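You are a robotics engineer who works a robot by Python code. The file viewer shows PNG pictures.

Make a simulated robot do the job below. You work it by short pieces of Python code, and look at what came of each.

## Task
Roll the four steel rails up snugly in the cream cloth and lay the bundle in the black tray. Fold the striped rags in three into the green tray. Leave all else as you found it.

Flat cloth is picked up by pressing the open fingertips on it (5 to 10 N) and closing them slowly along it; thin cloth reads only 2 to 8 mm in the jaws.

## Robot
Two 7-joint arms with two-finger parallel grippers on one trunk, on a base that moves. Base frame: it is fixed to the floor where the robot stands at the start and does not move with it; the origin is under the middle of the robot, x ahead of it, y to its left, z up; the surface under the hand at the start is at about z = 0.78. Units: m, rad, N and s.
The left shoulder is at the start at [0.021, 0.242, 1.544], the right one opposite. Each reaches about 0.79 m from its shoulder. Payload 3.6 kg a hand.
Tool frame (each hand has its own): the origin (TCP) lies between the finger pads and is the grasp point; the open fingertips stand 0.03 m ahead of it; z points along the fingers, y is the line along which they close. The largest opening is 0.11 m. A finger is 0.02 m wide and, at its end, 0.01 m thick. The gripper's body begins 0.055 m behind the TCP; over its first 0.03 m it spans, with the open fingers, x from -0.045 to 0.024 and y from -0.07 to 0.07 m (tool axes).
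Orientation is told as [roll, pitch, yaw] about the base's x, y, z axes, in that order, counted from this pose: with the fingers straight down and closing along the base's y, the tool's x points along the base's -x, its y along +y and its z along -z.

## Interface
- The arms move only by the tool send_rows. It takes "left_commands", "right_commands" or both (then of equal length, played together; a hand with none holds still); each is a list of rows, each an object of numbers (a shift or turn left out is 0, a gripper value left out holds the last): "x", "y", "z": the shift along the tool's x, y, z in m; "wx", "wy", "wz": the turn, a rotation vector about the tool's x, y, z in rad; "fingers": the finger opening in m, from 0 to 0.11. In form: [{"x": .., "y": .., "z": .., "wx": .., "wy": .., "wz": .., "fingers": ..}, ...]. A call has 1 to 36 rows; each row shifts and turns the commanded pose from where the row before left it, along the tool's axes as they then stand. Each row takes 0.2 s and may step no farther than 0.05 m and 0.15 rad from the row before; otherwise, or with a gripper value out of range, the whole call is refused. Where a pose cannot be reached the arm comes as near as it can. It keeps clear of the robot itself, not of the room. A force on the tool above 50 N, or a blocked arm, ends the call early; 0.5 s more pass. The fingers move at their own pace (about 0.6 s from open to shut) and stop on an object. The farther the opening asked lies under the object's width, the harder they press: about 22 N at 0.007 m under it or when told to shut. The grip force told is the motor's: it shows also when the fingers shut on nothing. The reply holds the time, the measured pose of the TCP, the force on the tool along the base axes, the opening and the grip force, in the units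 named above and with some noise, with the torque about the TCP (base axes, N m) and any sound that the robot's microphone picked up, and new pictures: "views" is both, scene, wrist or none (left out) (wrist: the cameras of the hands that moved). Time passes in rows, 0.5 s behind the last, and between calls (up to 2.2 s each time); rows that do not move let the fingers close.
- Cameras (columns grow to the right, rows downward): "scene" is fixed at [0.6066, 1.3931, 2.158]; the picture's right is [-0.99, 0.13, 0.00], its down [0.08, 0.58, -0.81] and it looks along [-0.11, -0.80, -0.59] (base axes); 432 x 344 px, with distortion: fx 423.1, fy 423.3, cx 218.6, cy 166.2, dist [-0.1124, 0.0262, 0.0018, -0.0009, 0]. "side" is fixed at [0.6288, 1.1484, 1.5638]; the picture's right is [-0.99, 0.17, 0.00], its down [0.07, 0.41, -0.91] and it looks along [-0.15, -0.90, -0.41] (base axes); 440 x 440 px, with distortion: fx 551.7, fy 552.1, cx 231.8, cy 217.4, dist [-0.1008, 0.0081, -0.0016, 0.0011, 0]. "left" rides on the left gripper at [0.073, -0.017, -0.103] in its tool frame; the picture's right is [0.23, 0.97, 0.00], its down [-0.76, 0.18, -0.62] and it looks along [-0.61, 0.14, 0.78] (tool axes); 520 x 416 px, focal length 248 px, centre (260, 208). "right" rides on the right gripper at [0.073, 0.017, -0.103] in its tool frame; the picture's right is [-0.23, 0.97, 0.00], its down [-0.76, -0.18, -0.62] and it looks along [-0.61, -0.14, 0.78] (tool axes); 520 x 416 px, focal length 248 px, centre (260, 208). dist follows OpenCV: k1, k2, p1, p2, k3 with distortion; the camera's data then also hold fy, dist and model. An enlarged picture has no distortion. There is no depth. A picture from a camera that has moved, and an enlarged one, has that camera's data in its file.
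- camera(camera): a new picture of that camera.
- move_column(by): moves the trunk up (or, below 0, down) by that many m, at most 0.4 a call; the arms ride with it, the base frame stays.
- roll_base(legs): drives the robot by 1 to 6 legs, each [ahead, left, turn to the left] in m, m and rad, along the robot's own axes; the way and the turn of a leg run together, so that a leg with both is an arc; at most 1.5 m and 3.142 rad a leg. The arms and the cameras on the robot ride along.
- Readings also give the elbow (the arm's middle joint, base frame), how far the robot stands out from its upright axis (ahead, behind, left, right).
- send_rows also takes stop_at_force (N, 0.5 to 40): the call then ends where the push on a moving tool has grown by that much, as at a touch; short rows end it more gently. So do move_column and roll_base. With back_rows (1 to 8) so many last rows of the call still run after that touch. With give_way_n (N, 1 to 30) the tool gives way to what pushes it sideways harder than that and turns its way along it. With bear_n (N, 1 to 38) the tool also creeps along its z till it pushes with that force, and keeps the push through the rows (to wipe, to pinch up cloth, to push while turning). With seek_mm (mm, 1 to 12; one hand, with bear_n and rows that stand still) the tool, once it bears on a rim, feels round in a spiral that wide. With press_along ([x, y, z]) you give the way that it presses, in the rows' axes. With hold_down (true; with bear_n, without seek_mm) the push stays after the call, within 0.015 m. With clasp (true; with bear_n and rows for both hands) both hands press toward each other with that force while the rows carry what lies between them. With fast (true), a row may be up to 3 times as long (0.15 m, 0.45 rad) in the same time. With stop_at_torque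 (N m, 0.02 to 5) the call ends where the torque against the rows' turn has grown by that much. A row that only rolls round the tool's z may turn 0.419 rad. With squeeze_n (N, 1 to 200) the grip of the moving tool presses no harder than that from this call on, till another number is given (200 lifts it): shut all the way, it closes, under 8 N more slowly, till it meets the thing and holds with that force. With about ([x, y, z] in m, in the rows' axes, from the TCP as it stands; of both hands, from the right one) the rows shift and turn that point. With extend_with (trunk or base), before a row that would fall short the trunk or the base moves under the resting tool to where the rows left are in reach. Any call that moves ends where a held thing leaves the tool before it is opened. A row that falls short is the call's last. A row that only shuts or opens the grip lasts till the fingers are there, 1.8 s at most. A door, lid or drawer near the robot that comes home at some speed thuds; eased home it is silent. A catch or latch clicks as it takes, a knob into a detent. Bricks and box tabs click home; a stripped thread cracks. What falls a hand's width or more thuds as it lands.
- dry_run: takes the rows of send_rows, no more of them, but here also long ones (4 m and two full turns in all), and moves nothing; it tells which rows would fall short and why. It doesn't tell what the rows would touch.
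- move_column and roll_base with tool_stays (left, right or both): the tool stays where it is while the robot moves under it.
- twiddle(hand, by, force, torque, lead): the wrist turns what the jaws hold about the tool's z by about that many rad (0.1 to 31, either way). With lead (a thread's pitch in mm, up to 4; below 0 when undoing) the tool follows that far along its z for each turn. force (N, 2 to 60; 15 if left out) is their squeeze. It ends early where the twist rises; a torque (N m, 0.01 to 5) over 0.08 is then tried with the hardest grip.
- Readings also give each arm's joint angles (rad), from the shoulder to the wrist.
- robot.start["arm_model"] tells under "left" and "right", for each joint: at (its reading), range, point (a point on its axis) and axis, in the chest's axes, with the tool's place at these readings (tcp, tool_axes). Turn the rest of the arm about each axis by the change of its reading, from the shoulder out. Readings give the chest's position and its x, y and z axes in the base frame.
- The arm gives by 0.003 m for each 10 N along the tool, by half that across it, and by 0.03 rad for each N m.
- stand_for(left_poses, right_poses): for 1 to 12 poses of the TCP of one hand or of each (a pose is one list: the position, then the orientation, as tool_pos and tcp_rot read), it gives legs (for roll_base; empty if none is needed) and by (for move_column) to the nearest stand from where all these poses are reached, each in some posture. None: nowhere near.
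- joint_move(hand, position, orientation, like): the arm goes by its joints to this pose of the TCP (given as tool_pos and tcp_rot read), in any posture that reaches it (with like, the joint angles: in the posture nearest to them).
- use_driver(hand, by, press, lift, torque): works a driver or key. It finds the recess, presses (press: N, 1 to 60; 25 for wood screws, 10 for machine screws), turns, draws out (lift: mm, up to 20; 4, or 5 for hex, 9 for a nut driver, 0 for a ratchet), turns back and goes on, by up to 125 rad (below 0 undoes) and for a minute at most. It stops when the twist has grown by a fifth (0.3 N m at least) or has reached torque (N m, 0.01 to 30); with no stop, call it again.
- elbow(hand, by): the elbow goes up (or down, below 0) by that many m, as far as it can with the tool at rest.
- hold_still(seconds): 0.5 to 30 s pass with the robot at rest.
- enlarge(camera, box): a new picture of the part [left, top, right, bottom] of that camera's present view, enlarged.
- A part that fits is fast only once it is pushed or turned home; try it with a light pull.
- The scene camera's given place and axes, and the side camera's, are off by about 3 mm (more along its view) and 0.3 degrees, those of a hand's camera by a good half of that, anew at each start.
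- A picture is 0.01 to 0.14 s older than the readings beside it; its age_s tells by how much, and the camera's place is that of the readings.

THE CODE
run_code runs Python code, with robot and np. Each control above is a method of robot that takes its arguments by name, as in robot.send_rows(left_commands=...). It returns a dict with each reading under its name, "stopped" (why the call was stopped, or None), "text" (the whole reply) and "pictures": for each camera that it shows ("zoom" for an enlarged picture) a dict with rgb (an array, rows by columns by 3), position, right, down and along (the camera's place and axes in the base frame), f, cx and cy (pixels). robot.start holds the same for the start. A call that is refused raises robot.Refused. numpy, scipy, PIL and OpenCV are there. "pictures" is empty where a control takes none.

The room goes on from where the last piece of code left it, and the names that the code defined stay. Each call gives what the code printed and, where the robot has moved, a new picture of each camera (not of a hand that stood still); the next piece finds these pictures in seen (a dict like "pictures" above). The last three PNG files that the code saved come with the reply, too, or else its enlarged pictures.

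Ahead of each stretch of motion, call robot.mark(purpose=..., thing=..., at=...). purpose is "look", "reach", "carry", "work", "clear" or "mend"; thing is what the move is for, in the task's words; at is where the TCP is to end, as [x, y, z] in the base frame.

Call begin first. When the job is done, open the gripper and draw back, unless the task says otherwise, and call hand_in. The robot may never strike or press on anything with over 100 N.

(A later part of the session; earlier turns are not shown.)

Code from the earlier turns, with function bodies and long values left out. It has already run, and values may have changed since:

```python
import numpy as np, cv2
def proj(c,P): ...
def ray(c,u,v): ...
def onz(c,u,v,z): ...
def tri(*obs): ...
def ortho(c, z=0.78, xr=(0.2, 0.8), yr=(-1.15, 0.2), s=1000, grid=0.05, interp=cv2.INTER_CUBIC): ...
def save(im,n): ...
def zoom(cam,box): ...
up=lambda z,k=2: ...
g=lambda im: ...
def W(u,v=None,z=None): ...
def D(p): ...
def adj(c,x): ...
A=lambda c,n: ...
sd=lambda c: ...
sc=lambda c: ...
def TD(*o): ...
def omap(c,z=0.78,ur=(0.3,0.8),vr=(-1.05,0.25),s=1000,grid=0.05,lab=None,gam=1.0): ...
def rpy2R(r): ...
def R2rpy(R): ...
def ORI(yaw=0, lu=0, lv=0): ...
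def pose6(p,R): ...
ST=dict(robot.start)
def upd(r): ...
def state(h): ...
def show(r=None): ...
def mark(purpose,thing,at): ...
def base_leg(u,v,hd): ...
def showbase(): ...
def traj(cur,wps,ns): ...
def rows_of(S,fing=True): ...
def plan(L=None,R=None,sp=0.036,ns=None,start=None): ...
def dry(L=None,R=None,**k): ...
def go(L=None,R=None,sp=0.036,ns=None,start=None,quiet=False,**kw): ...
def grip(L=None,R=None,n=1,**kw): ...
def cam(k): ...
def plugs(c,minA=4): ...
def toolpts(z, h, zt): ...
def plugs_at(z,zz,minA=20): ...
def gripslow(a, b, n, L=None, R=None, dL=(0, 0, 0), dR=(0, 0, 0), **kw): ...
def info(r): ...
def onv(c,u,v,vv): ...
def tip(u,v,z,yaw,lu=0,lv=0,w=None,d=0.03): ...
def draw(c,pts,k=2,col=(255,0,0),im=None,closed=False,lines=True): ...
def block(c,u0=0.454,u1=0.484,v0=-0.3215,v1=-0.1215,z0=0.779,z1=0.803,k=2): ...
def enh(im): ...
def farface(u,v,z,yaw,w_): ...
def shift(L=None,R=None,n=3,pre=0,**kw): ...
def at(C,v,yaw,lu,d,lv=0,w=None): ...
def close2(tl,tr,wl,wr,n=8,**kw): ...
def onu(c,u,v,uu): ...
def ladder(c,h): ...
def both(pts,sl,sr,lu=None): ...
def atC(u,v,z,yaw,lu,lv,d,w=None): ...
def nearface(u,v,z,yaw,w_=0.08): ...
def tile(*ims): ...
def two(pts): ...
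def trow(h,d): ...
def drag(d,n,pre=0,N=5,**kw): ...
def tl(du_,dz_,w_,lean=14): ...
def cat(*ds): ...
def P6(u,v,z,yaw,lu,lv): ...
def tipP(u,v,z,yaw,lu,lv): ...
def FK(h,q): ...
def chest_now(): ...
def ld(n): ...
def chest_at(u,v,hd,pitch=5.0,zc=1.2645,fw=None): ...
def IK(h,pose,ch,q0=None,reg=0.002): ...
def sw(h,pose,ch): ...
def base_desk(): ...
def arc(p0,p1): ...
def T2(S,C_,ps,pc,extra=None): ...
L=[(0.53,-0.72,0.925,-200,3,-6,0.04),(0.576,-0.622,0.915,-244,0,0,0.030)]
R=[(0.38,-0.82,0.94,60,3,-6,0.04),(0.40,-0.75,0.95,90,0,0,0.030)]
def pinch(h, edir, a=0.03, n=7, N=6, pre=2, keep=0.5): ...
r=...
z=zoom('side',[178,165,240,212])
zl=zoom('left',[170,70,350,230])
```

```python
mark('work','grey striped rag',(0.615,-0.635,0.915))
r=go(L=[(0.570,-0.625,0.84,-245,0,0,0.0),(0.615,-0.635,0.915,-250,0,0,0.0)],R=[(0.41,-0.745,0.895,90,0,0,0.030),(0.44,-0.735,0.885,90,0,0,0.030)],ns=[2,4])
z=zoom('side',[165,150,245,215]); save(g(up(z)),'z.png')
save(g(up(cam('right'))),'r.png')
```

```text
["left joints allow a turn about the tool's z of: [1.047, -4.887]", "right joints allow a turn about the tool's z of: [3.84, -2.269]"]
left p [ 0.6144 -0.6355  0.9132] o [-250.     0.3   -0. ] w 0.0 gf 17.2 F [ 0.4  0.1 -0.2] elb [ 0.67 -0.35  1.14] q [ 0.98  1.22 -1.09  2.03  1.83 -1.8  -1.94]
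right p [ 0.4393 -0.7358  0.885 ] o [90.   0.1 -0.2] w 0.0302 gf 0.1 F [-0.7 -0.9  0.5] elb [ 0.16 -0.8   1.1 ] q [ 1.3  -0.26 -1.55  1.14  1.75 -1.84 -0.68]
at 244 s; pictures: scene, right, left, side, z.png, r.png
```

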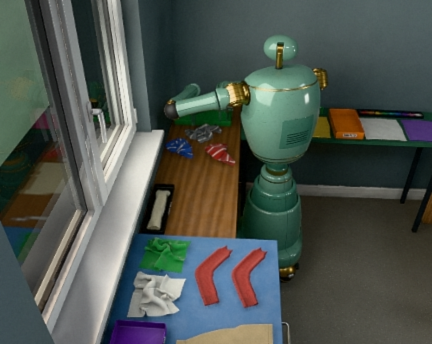

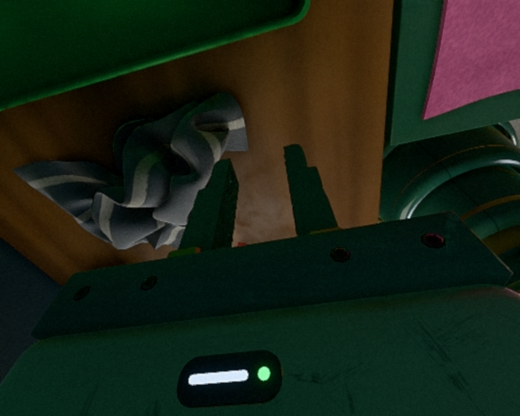

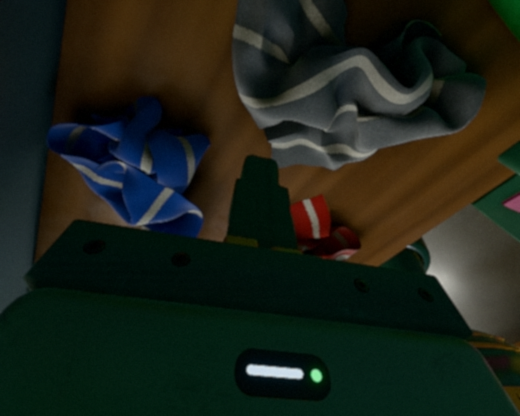

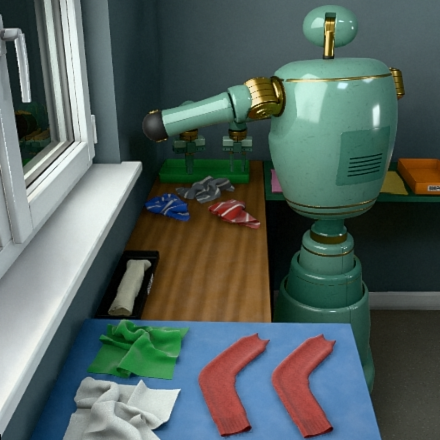

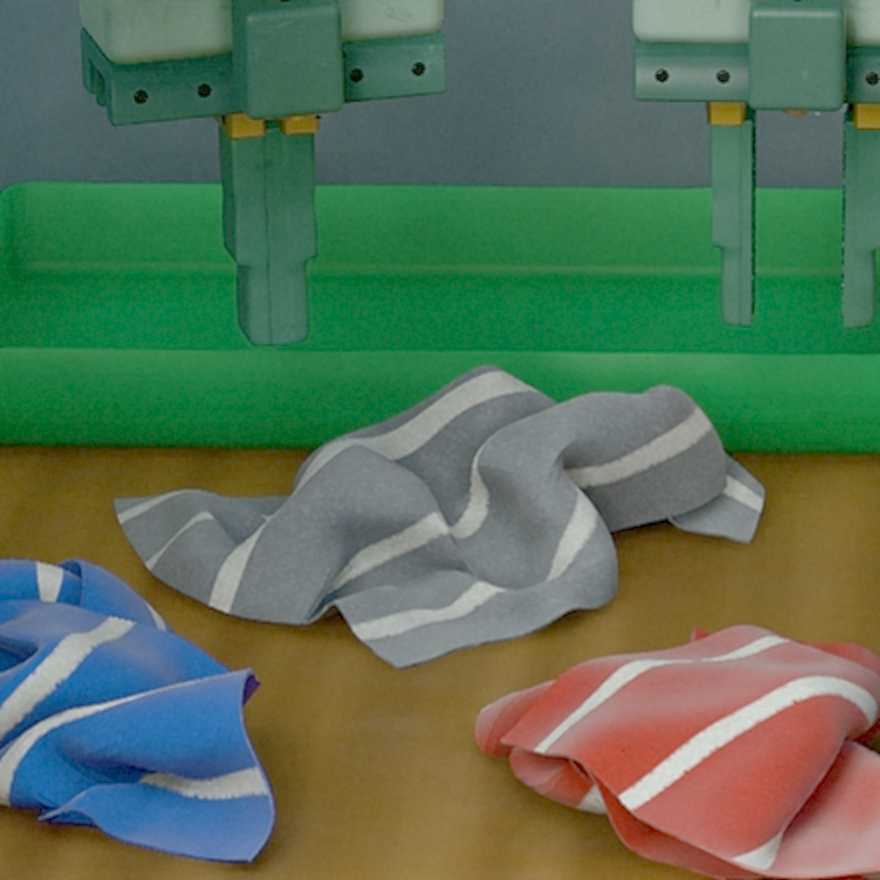

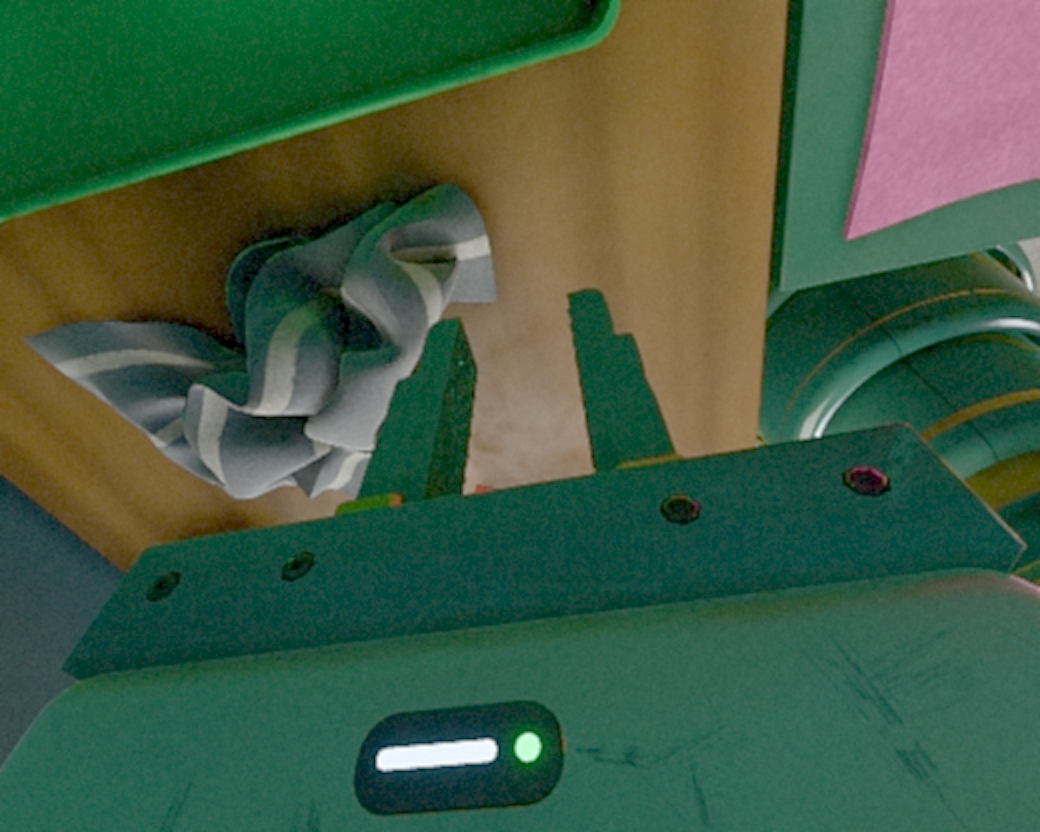

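```python
zl=zoom('left',[200,0,420,176]); GC=zoom('scene',[180,114,226,150])
ur=(0.46,0.72); vr=(-0.80,-0.56)
m=[g(omap(c_,0.781,ur,vr,3200,0.02)) for c_ in (cam('left'),sc(GC))]
save(np.hstack(m),'m.png'); save(g(up(zl)),'l.png')
```

```text
at 244 s; pictures: m.png, l.png
```

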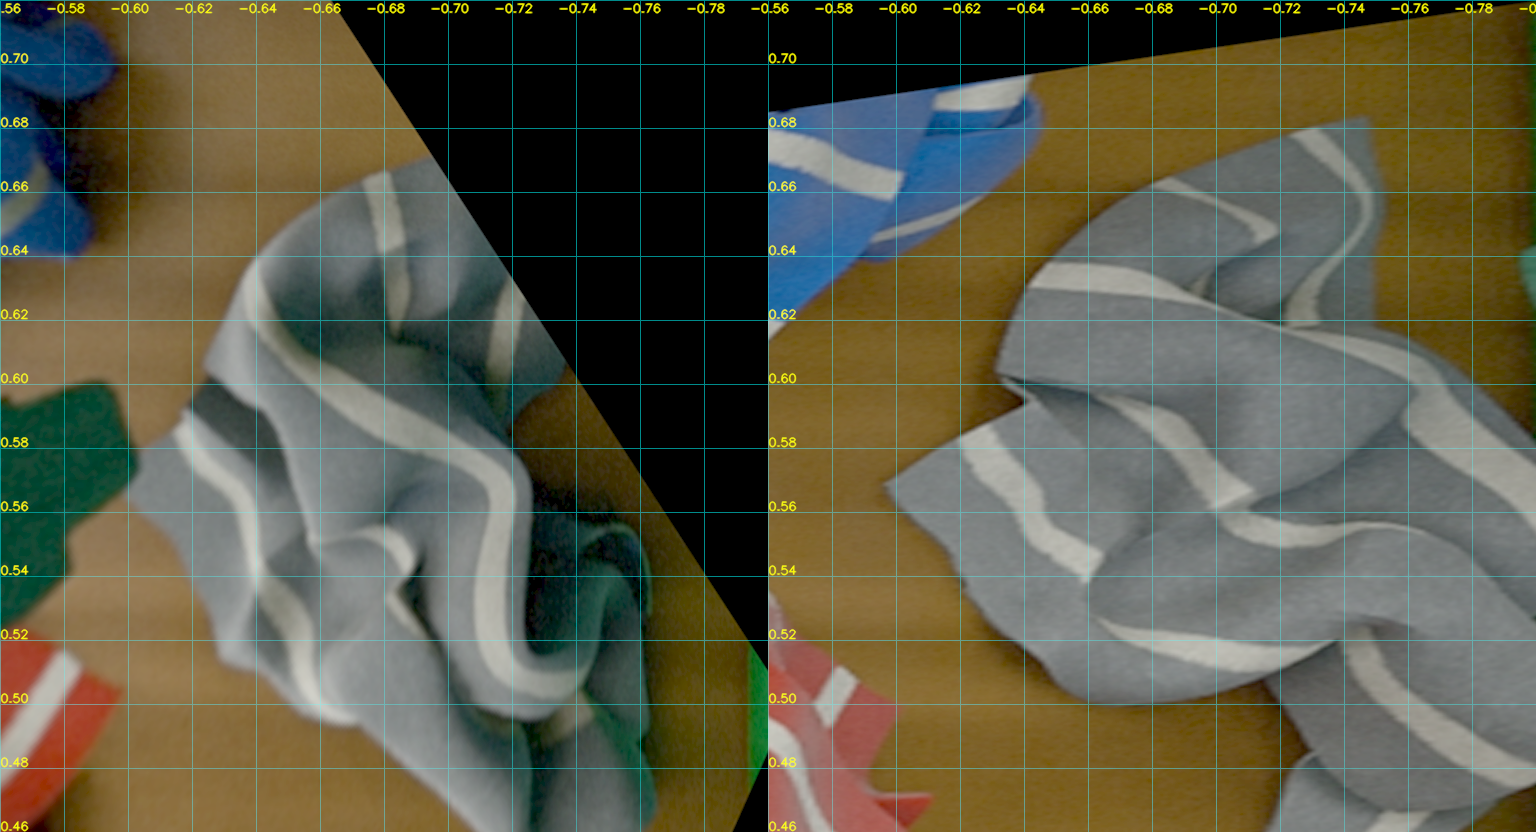

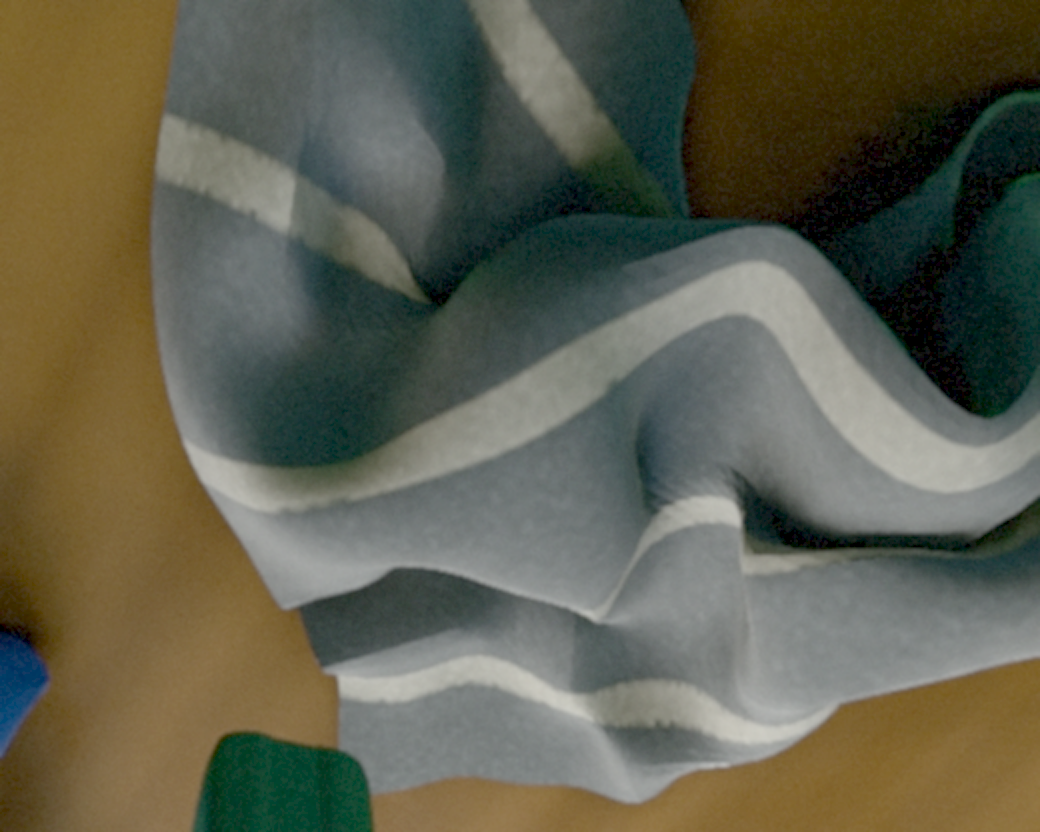

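```python
mark('mend','grey striped rag',(0.551,-0.625,0.812))
r=go(L=[(0.560,-0.626,0.865,-241,0,0,0.046),(0.551,-0.625,0.832,-239,0,0,0.046),(0.551,-0.625,0.812,-239,0,0,0.046)],ns=[3,2,2],quiet=True); print(r['stopped'],r['left_wrist_force'],r['left_ft_torque'])
z0=zoom('side',[178,165,240,212])
if not r['stopped']:
    r=pinch('left',211,a=0.046,n=7,N=8,keep=0.0); print(r['left_ft_torque'])
z=zoom('side',[178,165,240,212]); save(tile(g(up(z0)),g(up(z))),'z.png')
zl=zoom('left',[170,70,350,230]); save(g(up(zl)),'l.png')
```

```text
["left joints allow a turn about the tool's z of: [1.222, -4.538]"]
None [0.9, 0.6, 2.2] [0.02, 0.01, 0.01]
None
left p [ 0.5507 -0.6243  0.8114] o [-239.2    0.2   -0.1] w 0.0067 gf 2.1 F [ 1.7 -0.3  8.6] elb [ 0.65 -0.36  1.08] q [ 0.77  1.08 -1.2   2.02  1.47 -1.6  -1.67]
right p [ 0.439  -0.7356  0.8852] o [90.   0.1 -0.3] w 0.0302 gf 0.1 F [-0.7 -0.9  0.3] elb [ 0.16 -0.8   1.1 ] q [ 1.3  -0.26 -1.55  1.14  1.75 -1.84 -0.68]
[0.04, -0.05, 0.0]
at 253 s; pictures: scene, left, side, z.png, l.png
```

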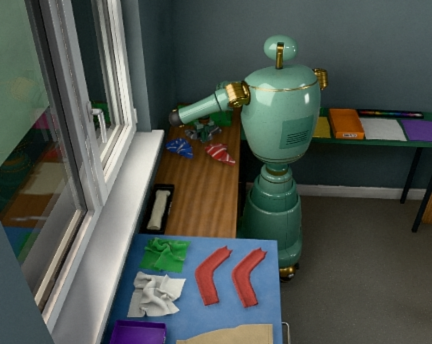

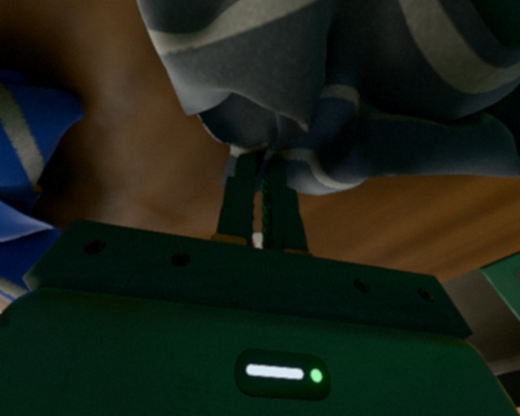

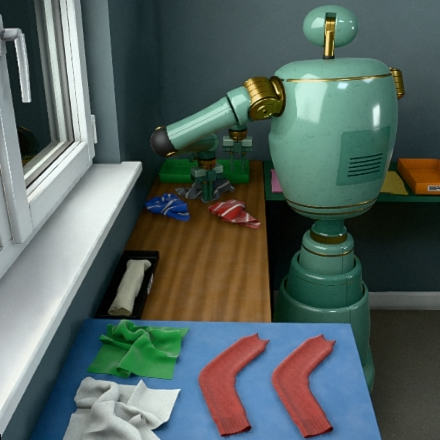

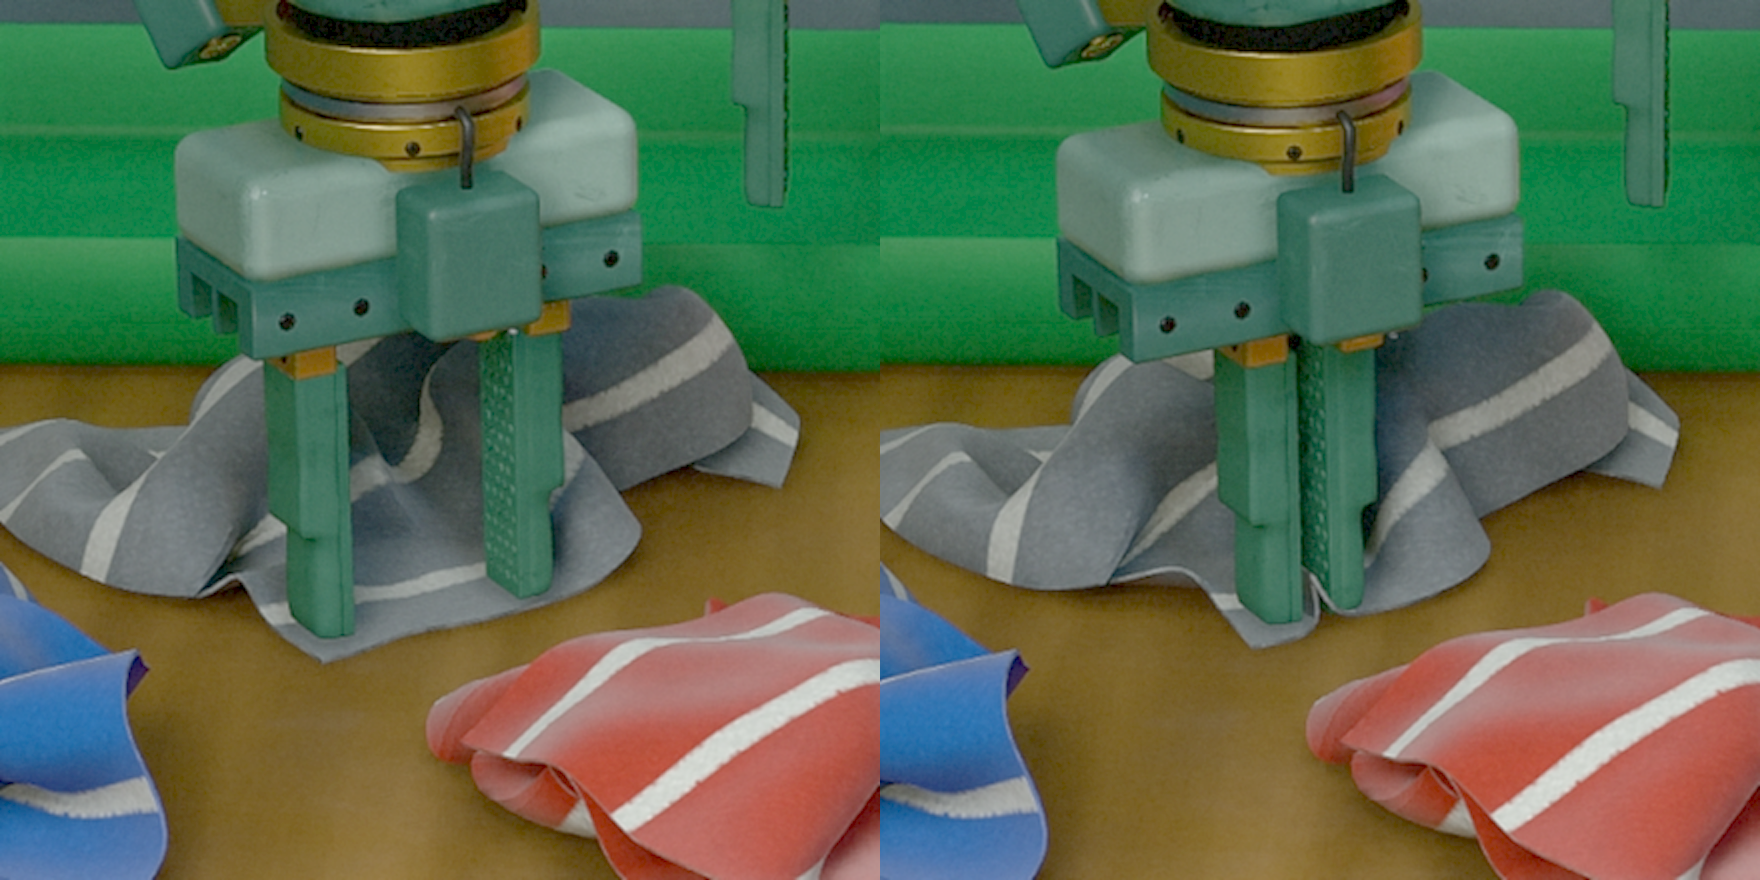

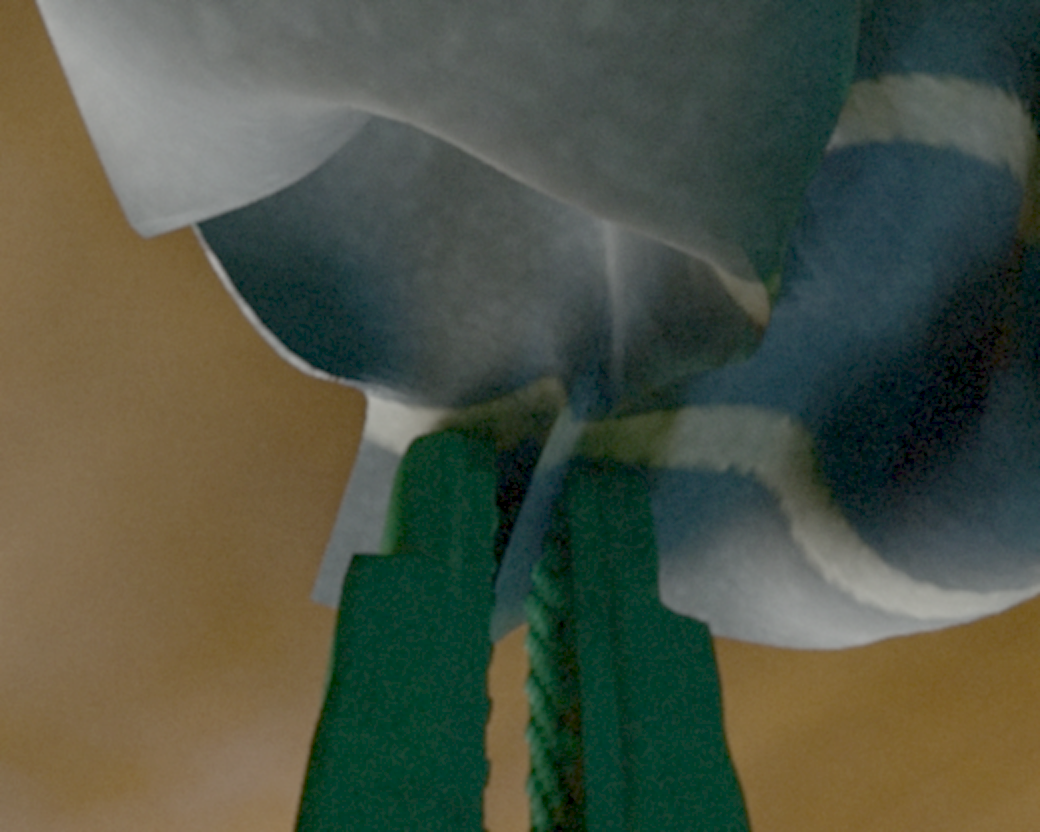

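```python
r=grip(L=0.0); 
print(ST['left_gripper_width'],ST['left_gripper_force'])
if ST['left_gripper_width']>0.0008:
    mark('work','grey striped rag',(0.615,-0.635,0.915))
    r=go(L=[(0.556,-0.625,0.84,-240,0,0,0.0),(0.61,-0.635,0.915,-250,0,0,0.0)],ns=[2,4])
z=zoom('side',[165,150,245,215]); save(g(up(z)),'z.png')
save(g(up(cam('right'))),'r.png')
```

```text
grip 0.0067 2.6 0.0302 0.1 None
0.0067 2.6
["left joints allow a turn about the tool's z of: [1.047, -4.887]"]
left p [ 0.6107 -0.6355  0.9121] o [-250.2   -0.5    0.1] w 0.0023 gf 21.7 F [ 0.4  0.1 -0.3] elb [ 0.67 -0.35  1.13] q [ 0.97  1.21 -1.09  2.03  1.84 -1.8  -1.94]
right p [ 0.4393 -0.7357  0.885 ] o [90.   0.1 -0.2] w 0.0302 gf 0.0 F [-0.4 -0.6  0.5] elb [ 0.16 -0.8   1.1 ] q [ 1.3  -0.26 -1.55  1.14  1.75 -1.84 -0.68]
at 255 s; pictures: scene, left, side, z.png, r.png
```

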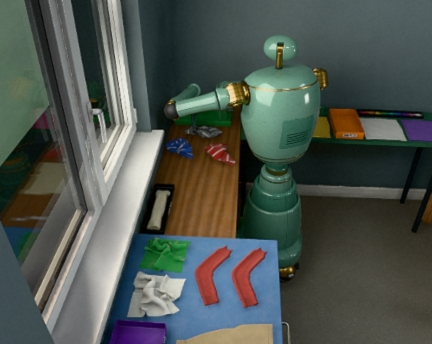

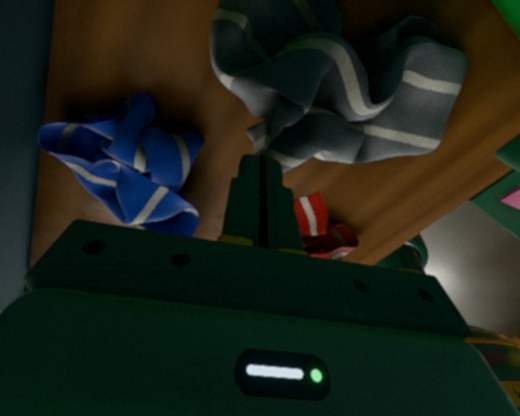

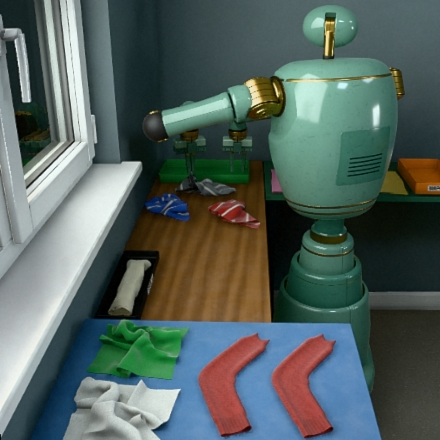

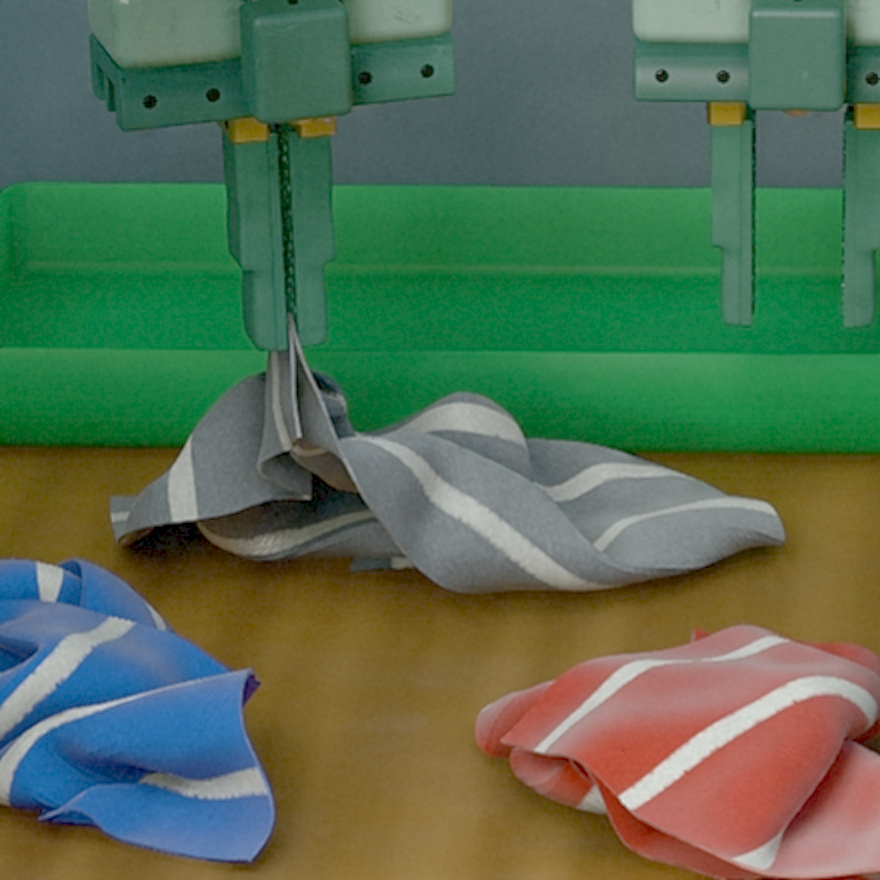

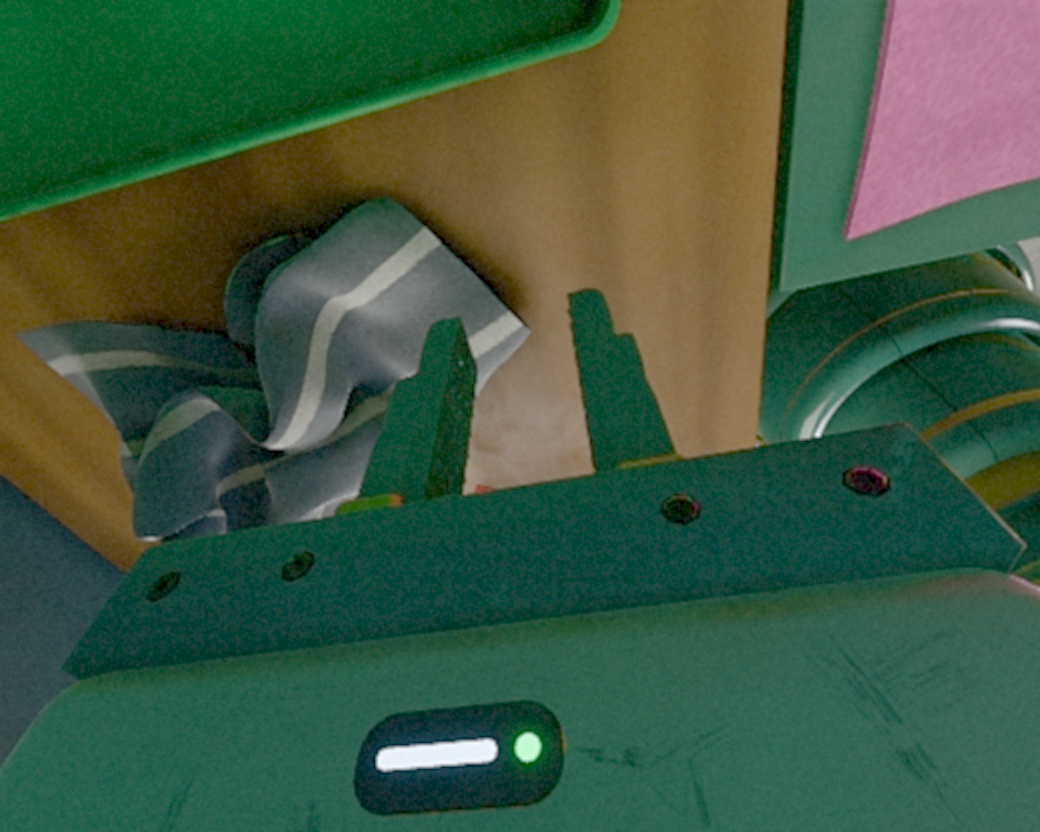

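```python
GS=z; cr=cam('right'); cl=cam('left'); GC=zoom('scene',[184,114,230,150])
def T(*obs):
    o=tri(*obs); o=o[0] if isinstance(o,tuple) else o
    return np.round(D(o),4)
print('G2',T((sd(GS),783/2,544/2),(cr,529/2,328/2)), 'stripe1',T((sd(GS),768/2,505/2),(cr,516/2,316/2)),'stripe2',T((sd(GS),668/2,470/2),(cr,432/2,237/2)))
ur=(0.42,0.70); vr=(-0.80,-0.58)
m=[g(omap(c_,0.785,ur,vr,2600,0.02)) for c_ in (cr,cl,sc(GC))]
save(np.hstack(m),'m.png'); save(g(up(GC)),'c.png')
```

```text
G2 [ 0.4432 -0.701   0.785 ] stripe1 [ 0.4475 -0.713   0.7947] stripe2 [ 0.4785 -0.7518  0.791 ]
at 255 s; pictures: m.png, c.png
```

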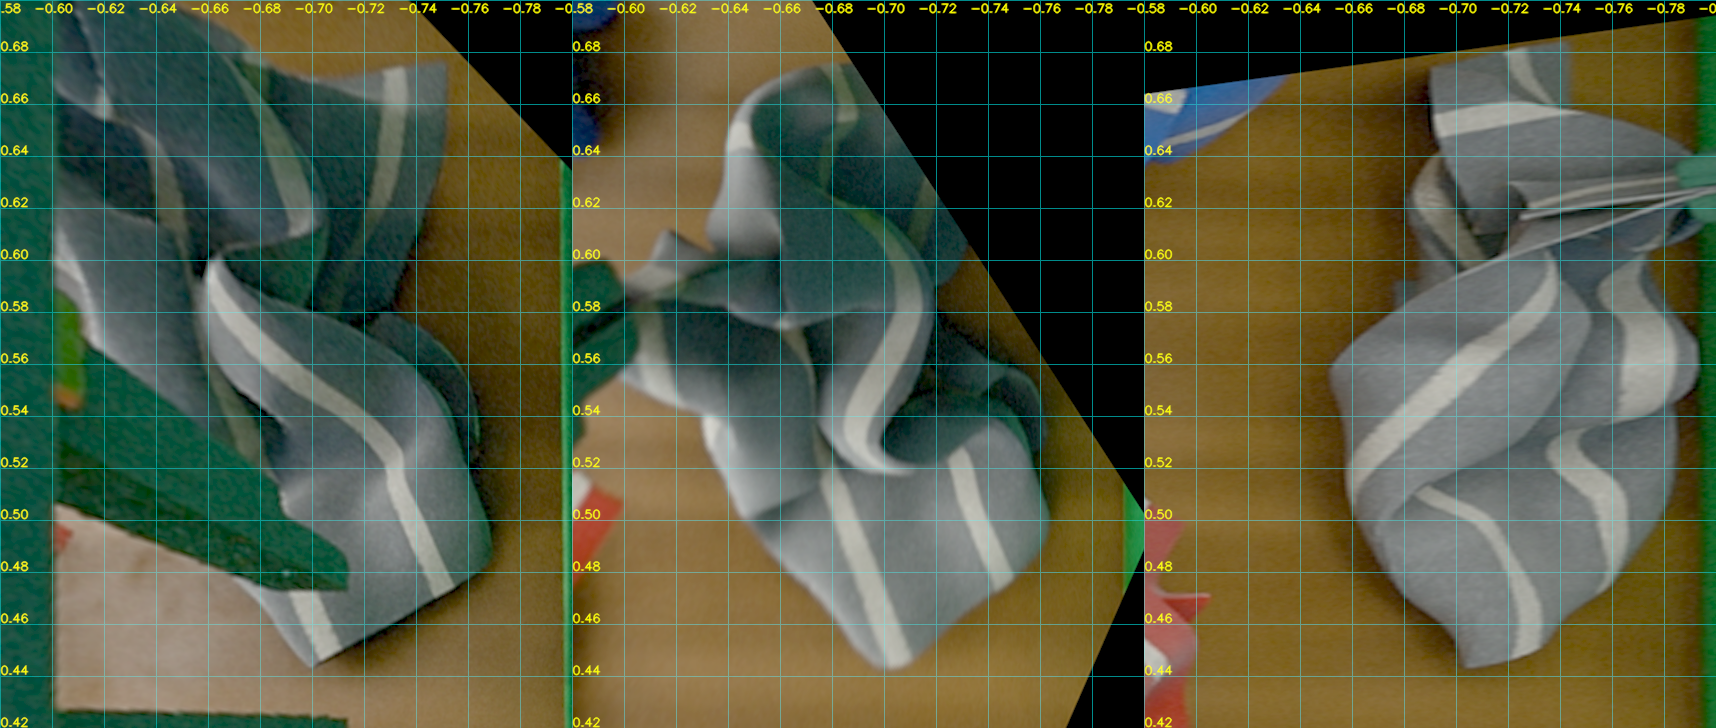

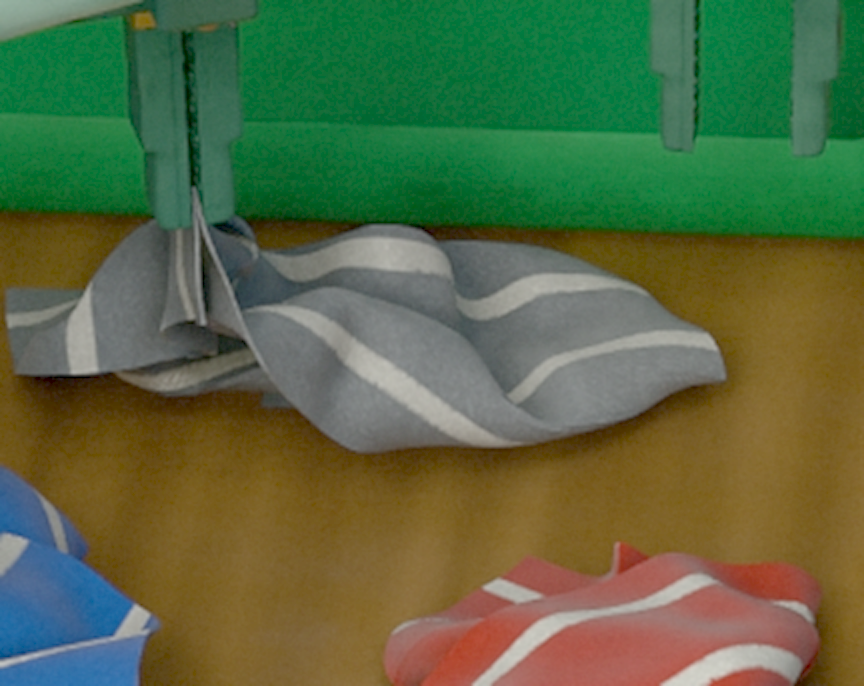

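```python
mark('reach','grey striped rag',(0.472,-0.692,0.811))
R=[(0.466,-0.700,0.852,114,0,0,0.044),(0.472,-0.692,0.83,118,0,0,0.044),(0.472,-0.692,0.8125,118,0,0,0.044)]
r=go(R=R,ns=[4,2,2]); print(r['right_ft_torque'])
z0=zoom('side',[185,160,250,215]); zr=zoom('right',[160,50,360,230])
save(g(up(z0)),'z.png'); save(g(up(zr)),'r.png')
```

```text
['right hand out of reach, approached as far as the arm can: row 4 (row 4: joint 2 at its end (1 is at the shoulder); short by 0.004 m and 0.017 rad)', "right joints allow a turn about the tool's z of: [4.014, -1.745]"]
left p [ 0.6103 -0.6356  0.9119] o [-250.2   -0.5    0.1] w 0.0023 gf 21.6 F [ 0.6  0.1 -0.2] elb [ 0.67 -0.35  1.13] q [ 0.97  1.21 -1.09  2.03  1.84 -1.8  -1.94]
right p [ 0.4633 -0.7029  0.8542] o [112.7  -0.    0.1] w 0.0423 gf 0.1 F [-0.8 -1.1  0.4] elb [ 0.18 -0.75  1.09] q [ 1.22 -0.41 -1.56  0.94  1.65 -1.78 -1.15]
[0.11, -0.12, 0.01]
at 257 s; pictures: scene, right, side, z.png, r.png
```

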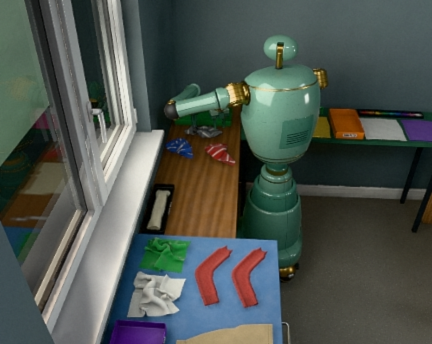

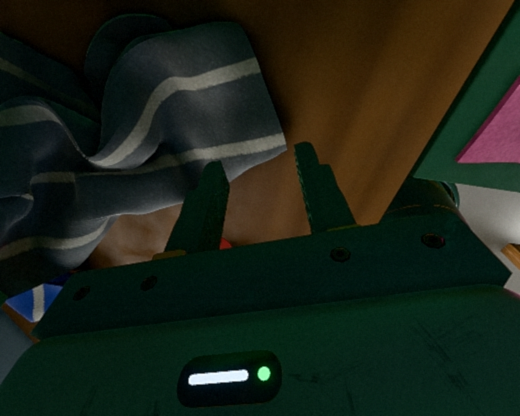

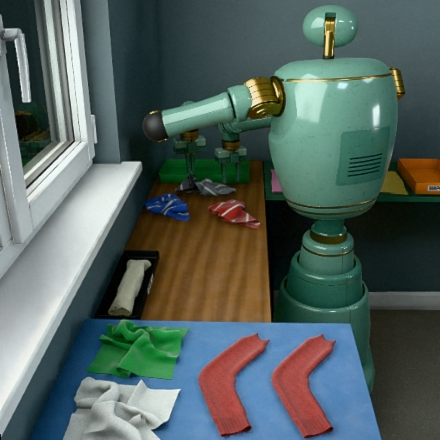

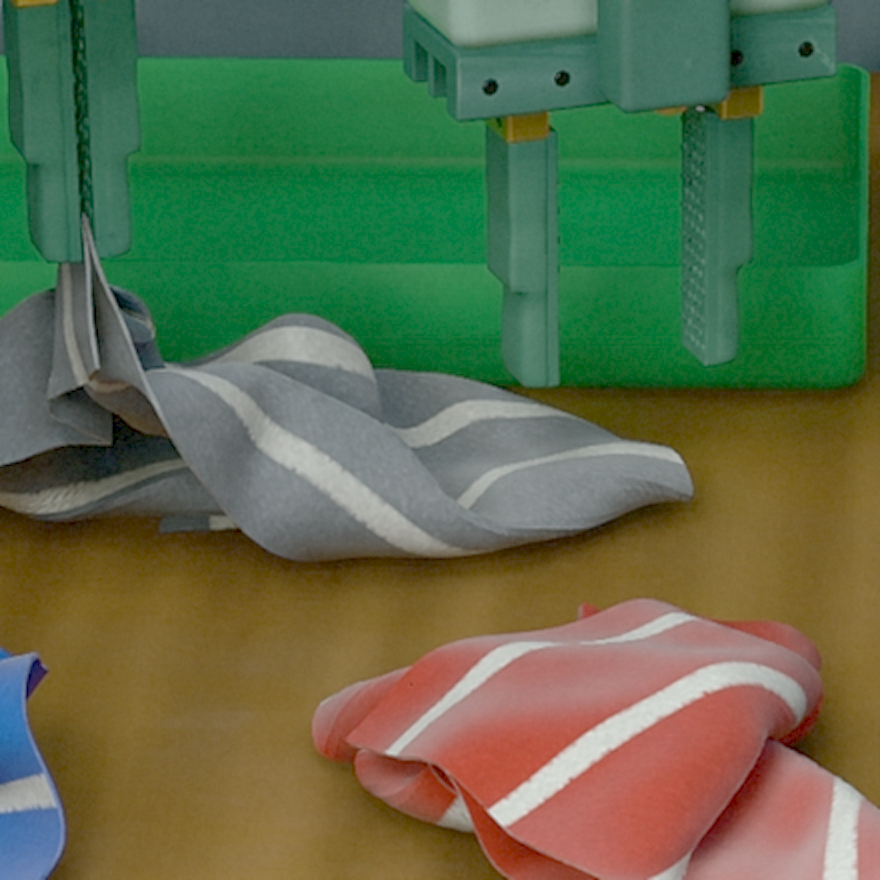

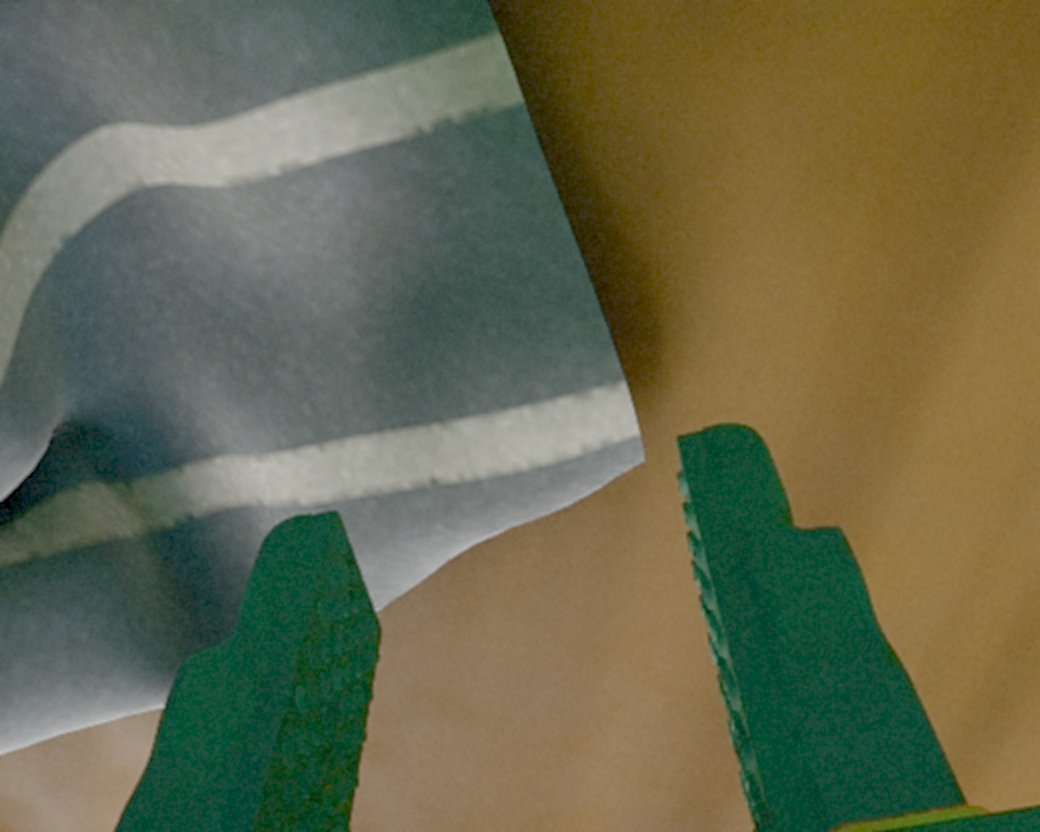

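```python
b=base_desk(); cp,cR=chest_now(); print(b,cp)
for hd in (-63,-57,-55,-53):
    ch=chest_at(b[0],b[1],hd,7.08,1.2148,0.0425)
    out=[]
    q,e,pts=IK('right',(0.472,-0.692,0.811,118,0,0),ch); out.append(('pinch',round(e,4),round(q[1],2),round(q[3],2)))
    for h,u_,yaw,lv in (('right',0.46,90,-20),('left',0.65,-270,-33)):
        q0=None
        for v_,z_ in [(-0.95,1.05),(-0.83,0.96),(-0.94,0.87),(-0.84,0.79)]:
            q,e,pts=IK(h,tip(u_,v_,z_,yaw,0,lv)[:6],ch,q0); q0=q; out.append((h[0],round(e,4),round(q[1],2),round(q[3],2),round(q[5],2)))
    print(hd,[tuple(float(x) if not isinstance(x,str) else x for x in o_) for o_ in out])
```

```text
[  0.1251  -0.4374 -62.9991] [ 0.143  -0.4773  1.2147]
-63 [('pinch', 0.0141, -0.39, 0.92), ('r', 0.0, -0.33, 0.6, -1.99), ('r', 0.0, -0.3, 1.07, -2.0), ('r', 0.0018, -0.39, 0.46, -1.56), ('r', 0.003, -0.39, 0.7, -1.62), ('l', 0.0001, 0.58, 1.2, -1.57), ('l', 0.0, 0.98, 1.72, -1.33), ('l', 0.0, 0.56, 1.09, -1.13), ('l', 0.0, 0.8, 1.38, -0.92)]
-57 [('pinch', 0.0, -0.33, 0.94), ('r', 0.0, -0.1, 0.9, -2.08), ('r', 0.0, -0.14, 1.23, -2.04), ('r', 0.0, -0.15, 0.8, -1.64), ('r', 0.0, -0.24, 0.89, -1.6), ('l', 0.0001, 0.39, 1.01, -1.52), ('l', 0.0, 0.8, 1.6, -1.37), ('l', 0.002, 0.4, 0.9, -1.0), ('l', 0.0, 0.67, 1.25, -0.82)]
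-55 [('pinch', 0.0, -0.28, 0.99), ('r', 0.0, -0.03, 0.98, -2.09), ('r', 0.0, -0.09, 1.29, -2.04), ('r', 0.0, -0.08, 0.88, -1.66), ('r', 0.0, -0.18, 0.96, -1.62), ('l', 0.0001, 0.32, 0.93, -1.5), ('l', 0.0, 0.74, 1.56, -1.37), ('l', 0.006, 0.34, 0.86, -0.98), ('l', 0.0, 0.62, 1.2, -0.8)]
-53 [('pinch', 0.0, -0.23, 1.05), ('r', 0.0, 0.04, 1.05, -2.09), ('r', 0.0, -0.04, 1.33, -2.03), ('r', 0.0, -0.01, 0.96, -1.68), ('r', 0.0, -0.12, 1.02, -1.64), ('l', 0.0001, 0.25, 0.85, -1.48), ('l', 0.0, 0.68, 1.51, -1.37), ('l', 0.0104, 0.28, 0.81, -0.96), ('l', 0.0, 0.56, 1.15, -0.79)]
at 257 s; pictures: none, as the robot has not moved
```

```python
ch=chest_at(b[0],b[1],-56,7.08,1.2148,0.0425)
for yaw,lu,lv in ((-270,0,-33),(-260,0,-33),(-260,8,-30),(-270,0,-25),(-255,5,-28)):
    q0=None
    for v_,z_ in [(-0.95,1.05),(-0.83,0.96),(-0.94,0.87),(-0.84,0.79)]:
        ps=tip(0.65,v_,z_,yaw,lu,lv)[:6]; q,e,pts=IK('left',ps,ch,q0); q0=q; print(yaw,lu,lv,v_,round(e,4),np.round(q,2),round(sw('left',ps,ch),3))
```

```text
-270 0 -33 -0.95 0.0001 [ 1.5   0.35 -1.02  0.97  1.62 -1.51 -2.79] 0.558
-270 0 -33 -0.83 0.0 [ 1.18  0.77 -1.03  1.58  1.55 -1.37 -2.66] 0.465
-270 0 -33 -0.94 0.004 [ 1.32  0.37 -1.34  0.88  1.56 -0.99 -2.99] 0.572
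-270 0 -33 -0.84 0.0 [ 1.11  0.64 -1.37  1.23  1.39 -0.81 -2.93] 0.524
-260 0 -33 -0.95 0.0001 [ 1.5   0.36 -1.02  0.97  1.63 -1.51 -2.62] 0.558
-260 0 -33 -0.83 0.0 [ 1.19  0.77 -1.03  1.58  1.55 -1.37 -2.49] 0.465
-260 0 -33 -0.94 0.0001 [ 1.22  0.32 -1.07  0.84  1.43 -1.1  -2.88] 0.572
-260 0 -33 -0.84 0.0 [ 0.96  0.6  -1.09  1.23  1.31 -0.96 -2.8 ] 0.524
-260 8 -30 -0.95 0.0001 [ 1.52  0.34 -1.09  1.01  1.53 -1.55 -2.56] 0.554
-260 8 -30 -0.83 0.0 [ 1.24  0.75 -1.11  1.62  1.44 -1.45 -2.38] 0.456
-260 8 -30 -0.94 0.0001 [ 1.25  0.31 -1.17  0.9   1.3  -1.13 -2.74] 0.566
-260 8 -30 -0.84 0.0 [ 1.01  0.6  -1.19  1.28  1.13 -1.01 -2.61] 0.515
-270 0 -25 -0.95 0.0002 [ 1.59  0.23 -1.05  0.72  1.7  -1.65 -2.83] 0.582
-270 0 -25 -0.83 0.0 [ 1.28  0.7  -1.09  1.47  1.65 -1.55 -2.61] 0.484
-270 0 -25 -0.94 0.0066 [ 1.34  0.25 -1.24  0.71  1.57 -1.2  -2.99] 0.59
-270 0 -25 -0.84 0.0 [ 1.12  0.56 -1.28  1.14  1.45 -1.06 -2.91] 0.537
-255 5 -28 -0.95 0.0001 [ 1.55  0.3  -1.08  0.91  1.6  -1.59 -2.5 ] 0.565
-255 5 -28 -0.83 0.0 [ 1.26  0.73 -1.1   1.57  1.52 -1.49 -2.31] 0.466
-255 5 -28 -0.94 0.0001 [ 1.28  0.28 -1.15  0.81  1.39 -1.17 -2.7 ] 0.575
-255 5 -28 -0.84 0.0 [ 1.03  0.58 -1.18  1.23  1.24 -1.05 -2.57] 0.523
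at 257 s; pictures: none, as the robot has not moved
```

```python
r=robot.roll_base(legs=[[0,0,float(np.radians(7))]],tool_stays='both'); upd(r); print(r['stopped'],base_desk()); show(r)
cr=cam('right')
print(T((sd(z0),692/2,498/2),(zr,643/2,463/2)))
save(g(omap(cr,0.786,(0.42,0.54),(-0.77,-0.63),6000,0.01)),'m.png')
d_=dry(R=[(0.472,-0.692,0.83,118,0,0,0.044),(0.472,-0.692,0.809,118,0,0,0.044)])
```

```text
None [  0.1186  -0.4342 -55.7798]
left p [ 0.6108 -0.6352  0.9121] o [-249.9   -0.4    0.2] w 0.0023 gf 22.3 F [ 0.4  0.2 -0.3] elb [ 0.65 -0.35  1.11] q [ 1.06  1.   -1.13  1.92  1.86 -1.92 -1.92]
right p [ 0.4643 -0.7027  0.8548] o [112.8   0.2   0.1] w 0.0423 gf 0.0 F [-0.6 -1.   0.5] elb [ 0.19 -0.79  1.08] q [ 1.23 -0.23 -1.55  1.14  1.67 -1.8  -1.  ]
[ 0.4429 -0.6996  0.7862]
2 rows: every row is in reach
at 259 s; pictures: scene, side, m.png
```

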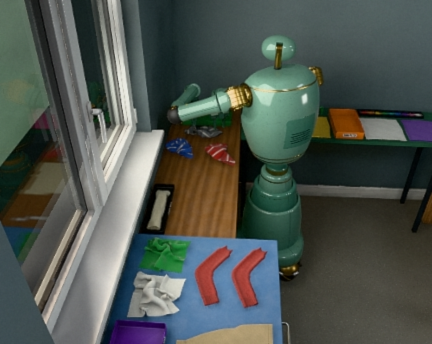

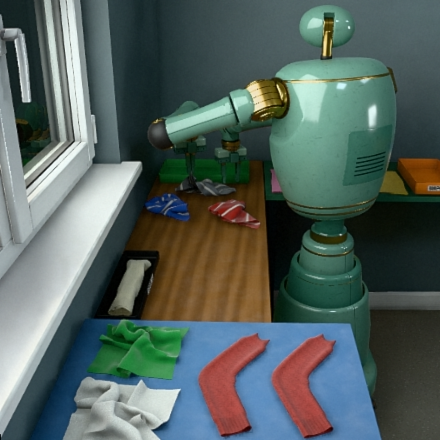

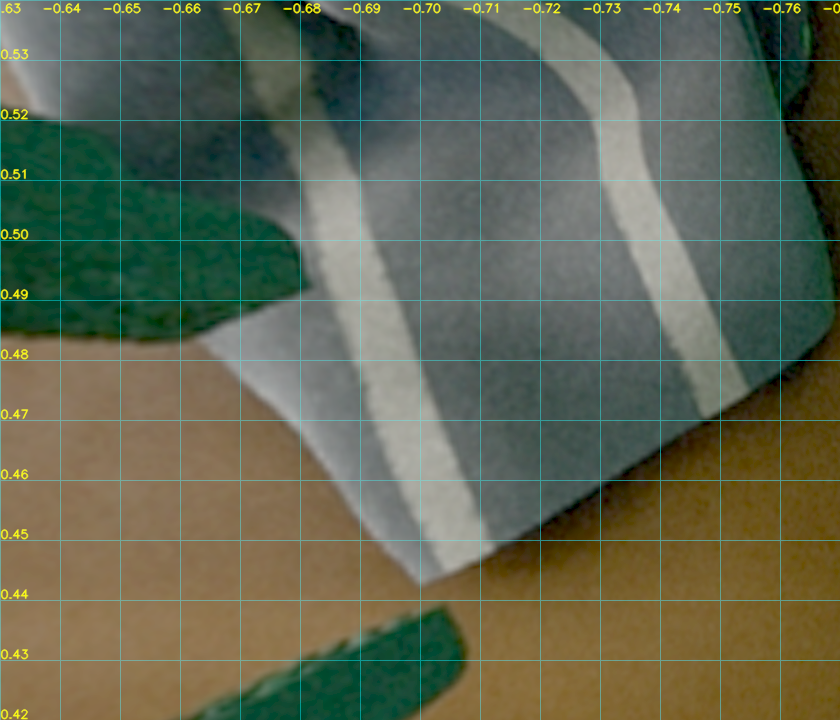

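```python
L=[(0.60,-0.65,0.97,-254,0,-10,None),tip(0.565,-0.72,1.10,-258,0,-35)]
R=[(0.44,-0.71,0.885,125,10,0,0.04),(0.385,-0.735,0.91,165,45,0,0.04)]
d_=dry(L=L,R=R)
ch=chest_now()
for h,ps in (('left',L[1]),('right',R[1])):
    q,e,pts=IK(h,ps[:6],ch); print(h,round(e,4),np.round(q,2),np.round(pts[3],2),np.round(pts[5],2))
```

```text
11 rows: every row is in reach
left 0.0 [ 1.28  1.03 -0.82  2.21  1.88 -1.76 -1.92] [ 0.67 -0.35  1.16] [ 0.56 -0.59  1.28]
right 0.0001 [ 1.2   0.44 -1.66  2.08  0.76 -1.13 -1.68] [ 0.01 -0.9   1.07] [ 0.25 -0.73  1.04]
at 259 s; pictures: scene, side
```

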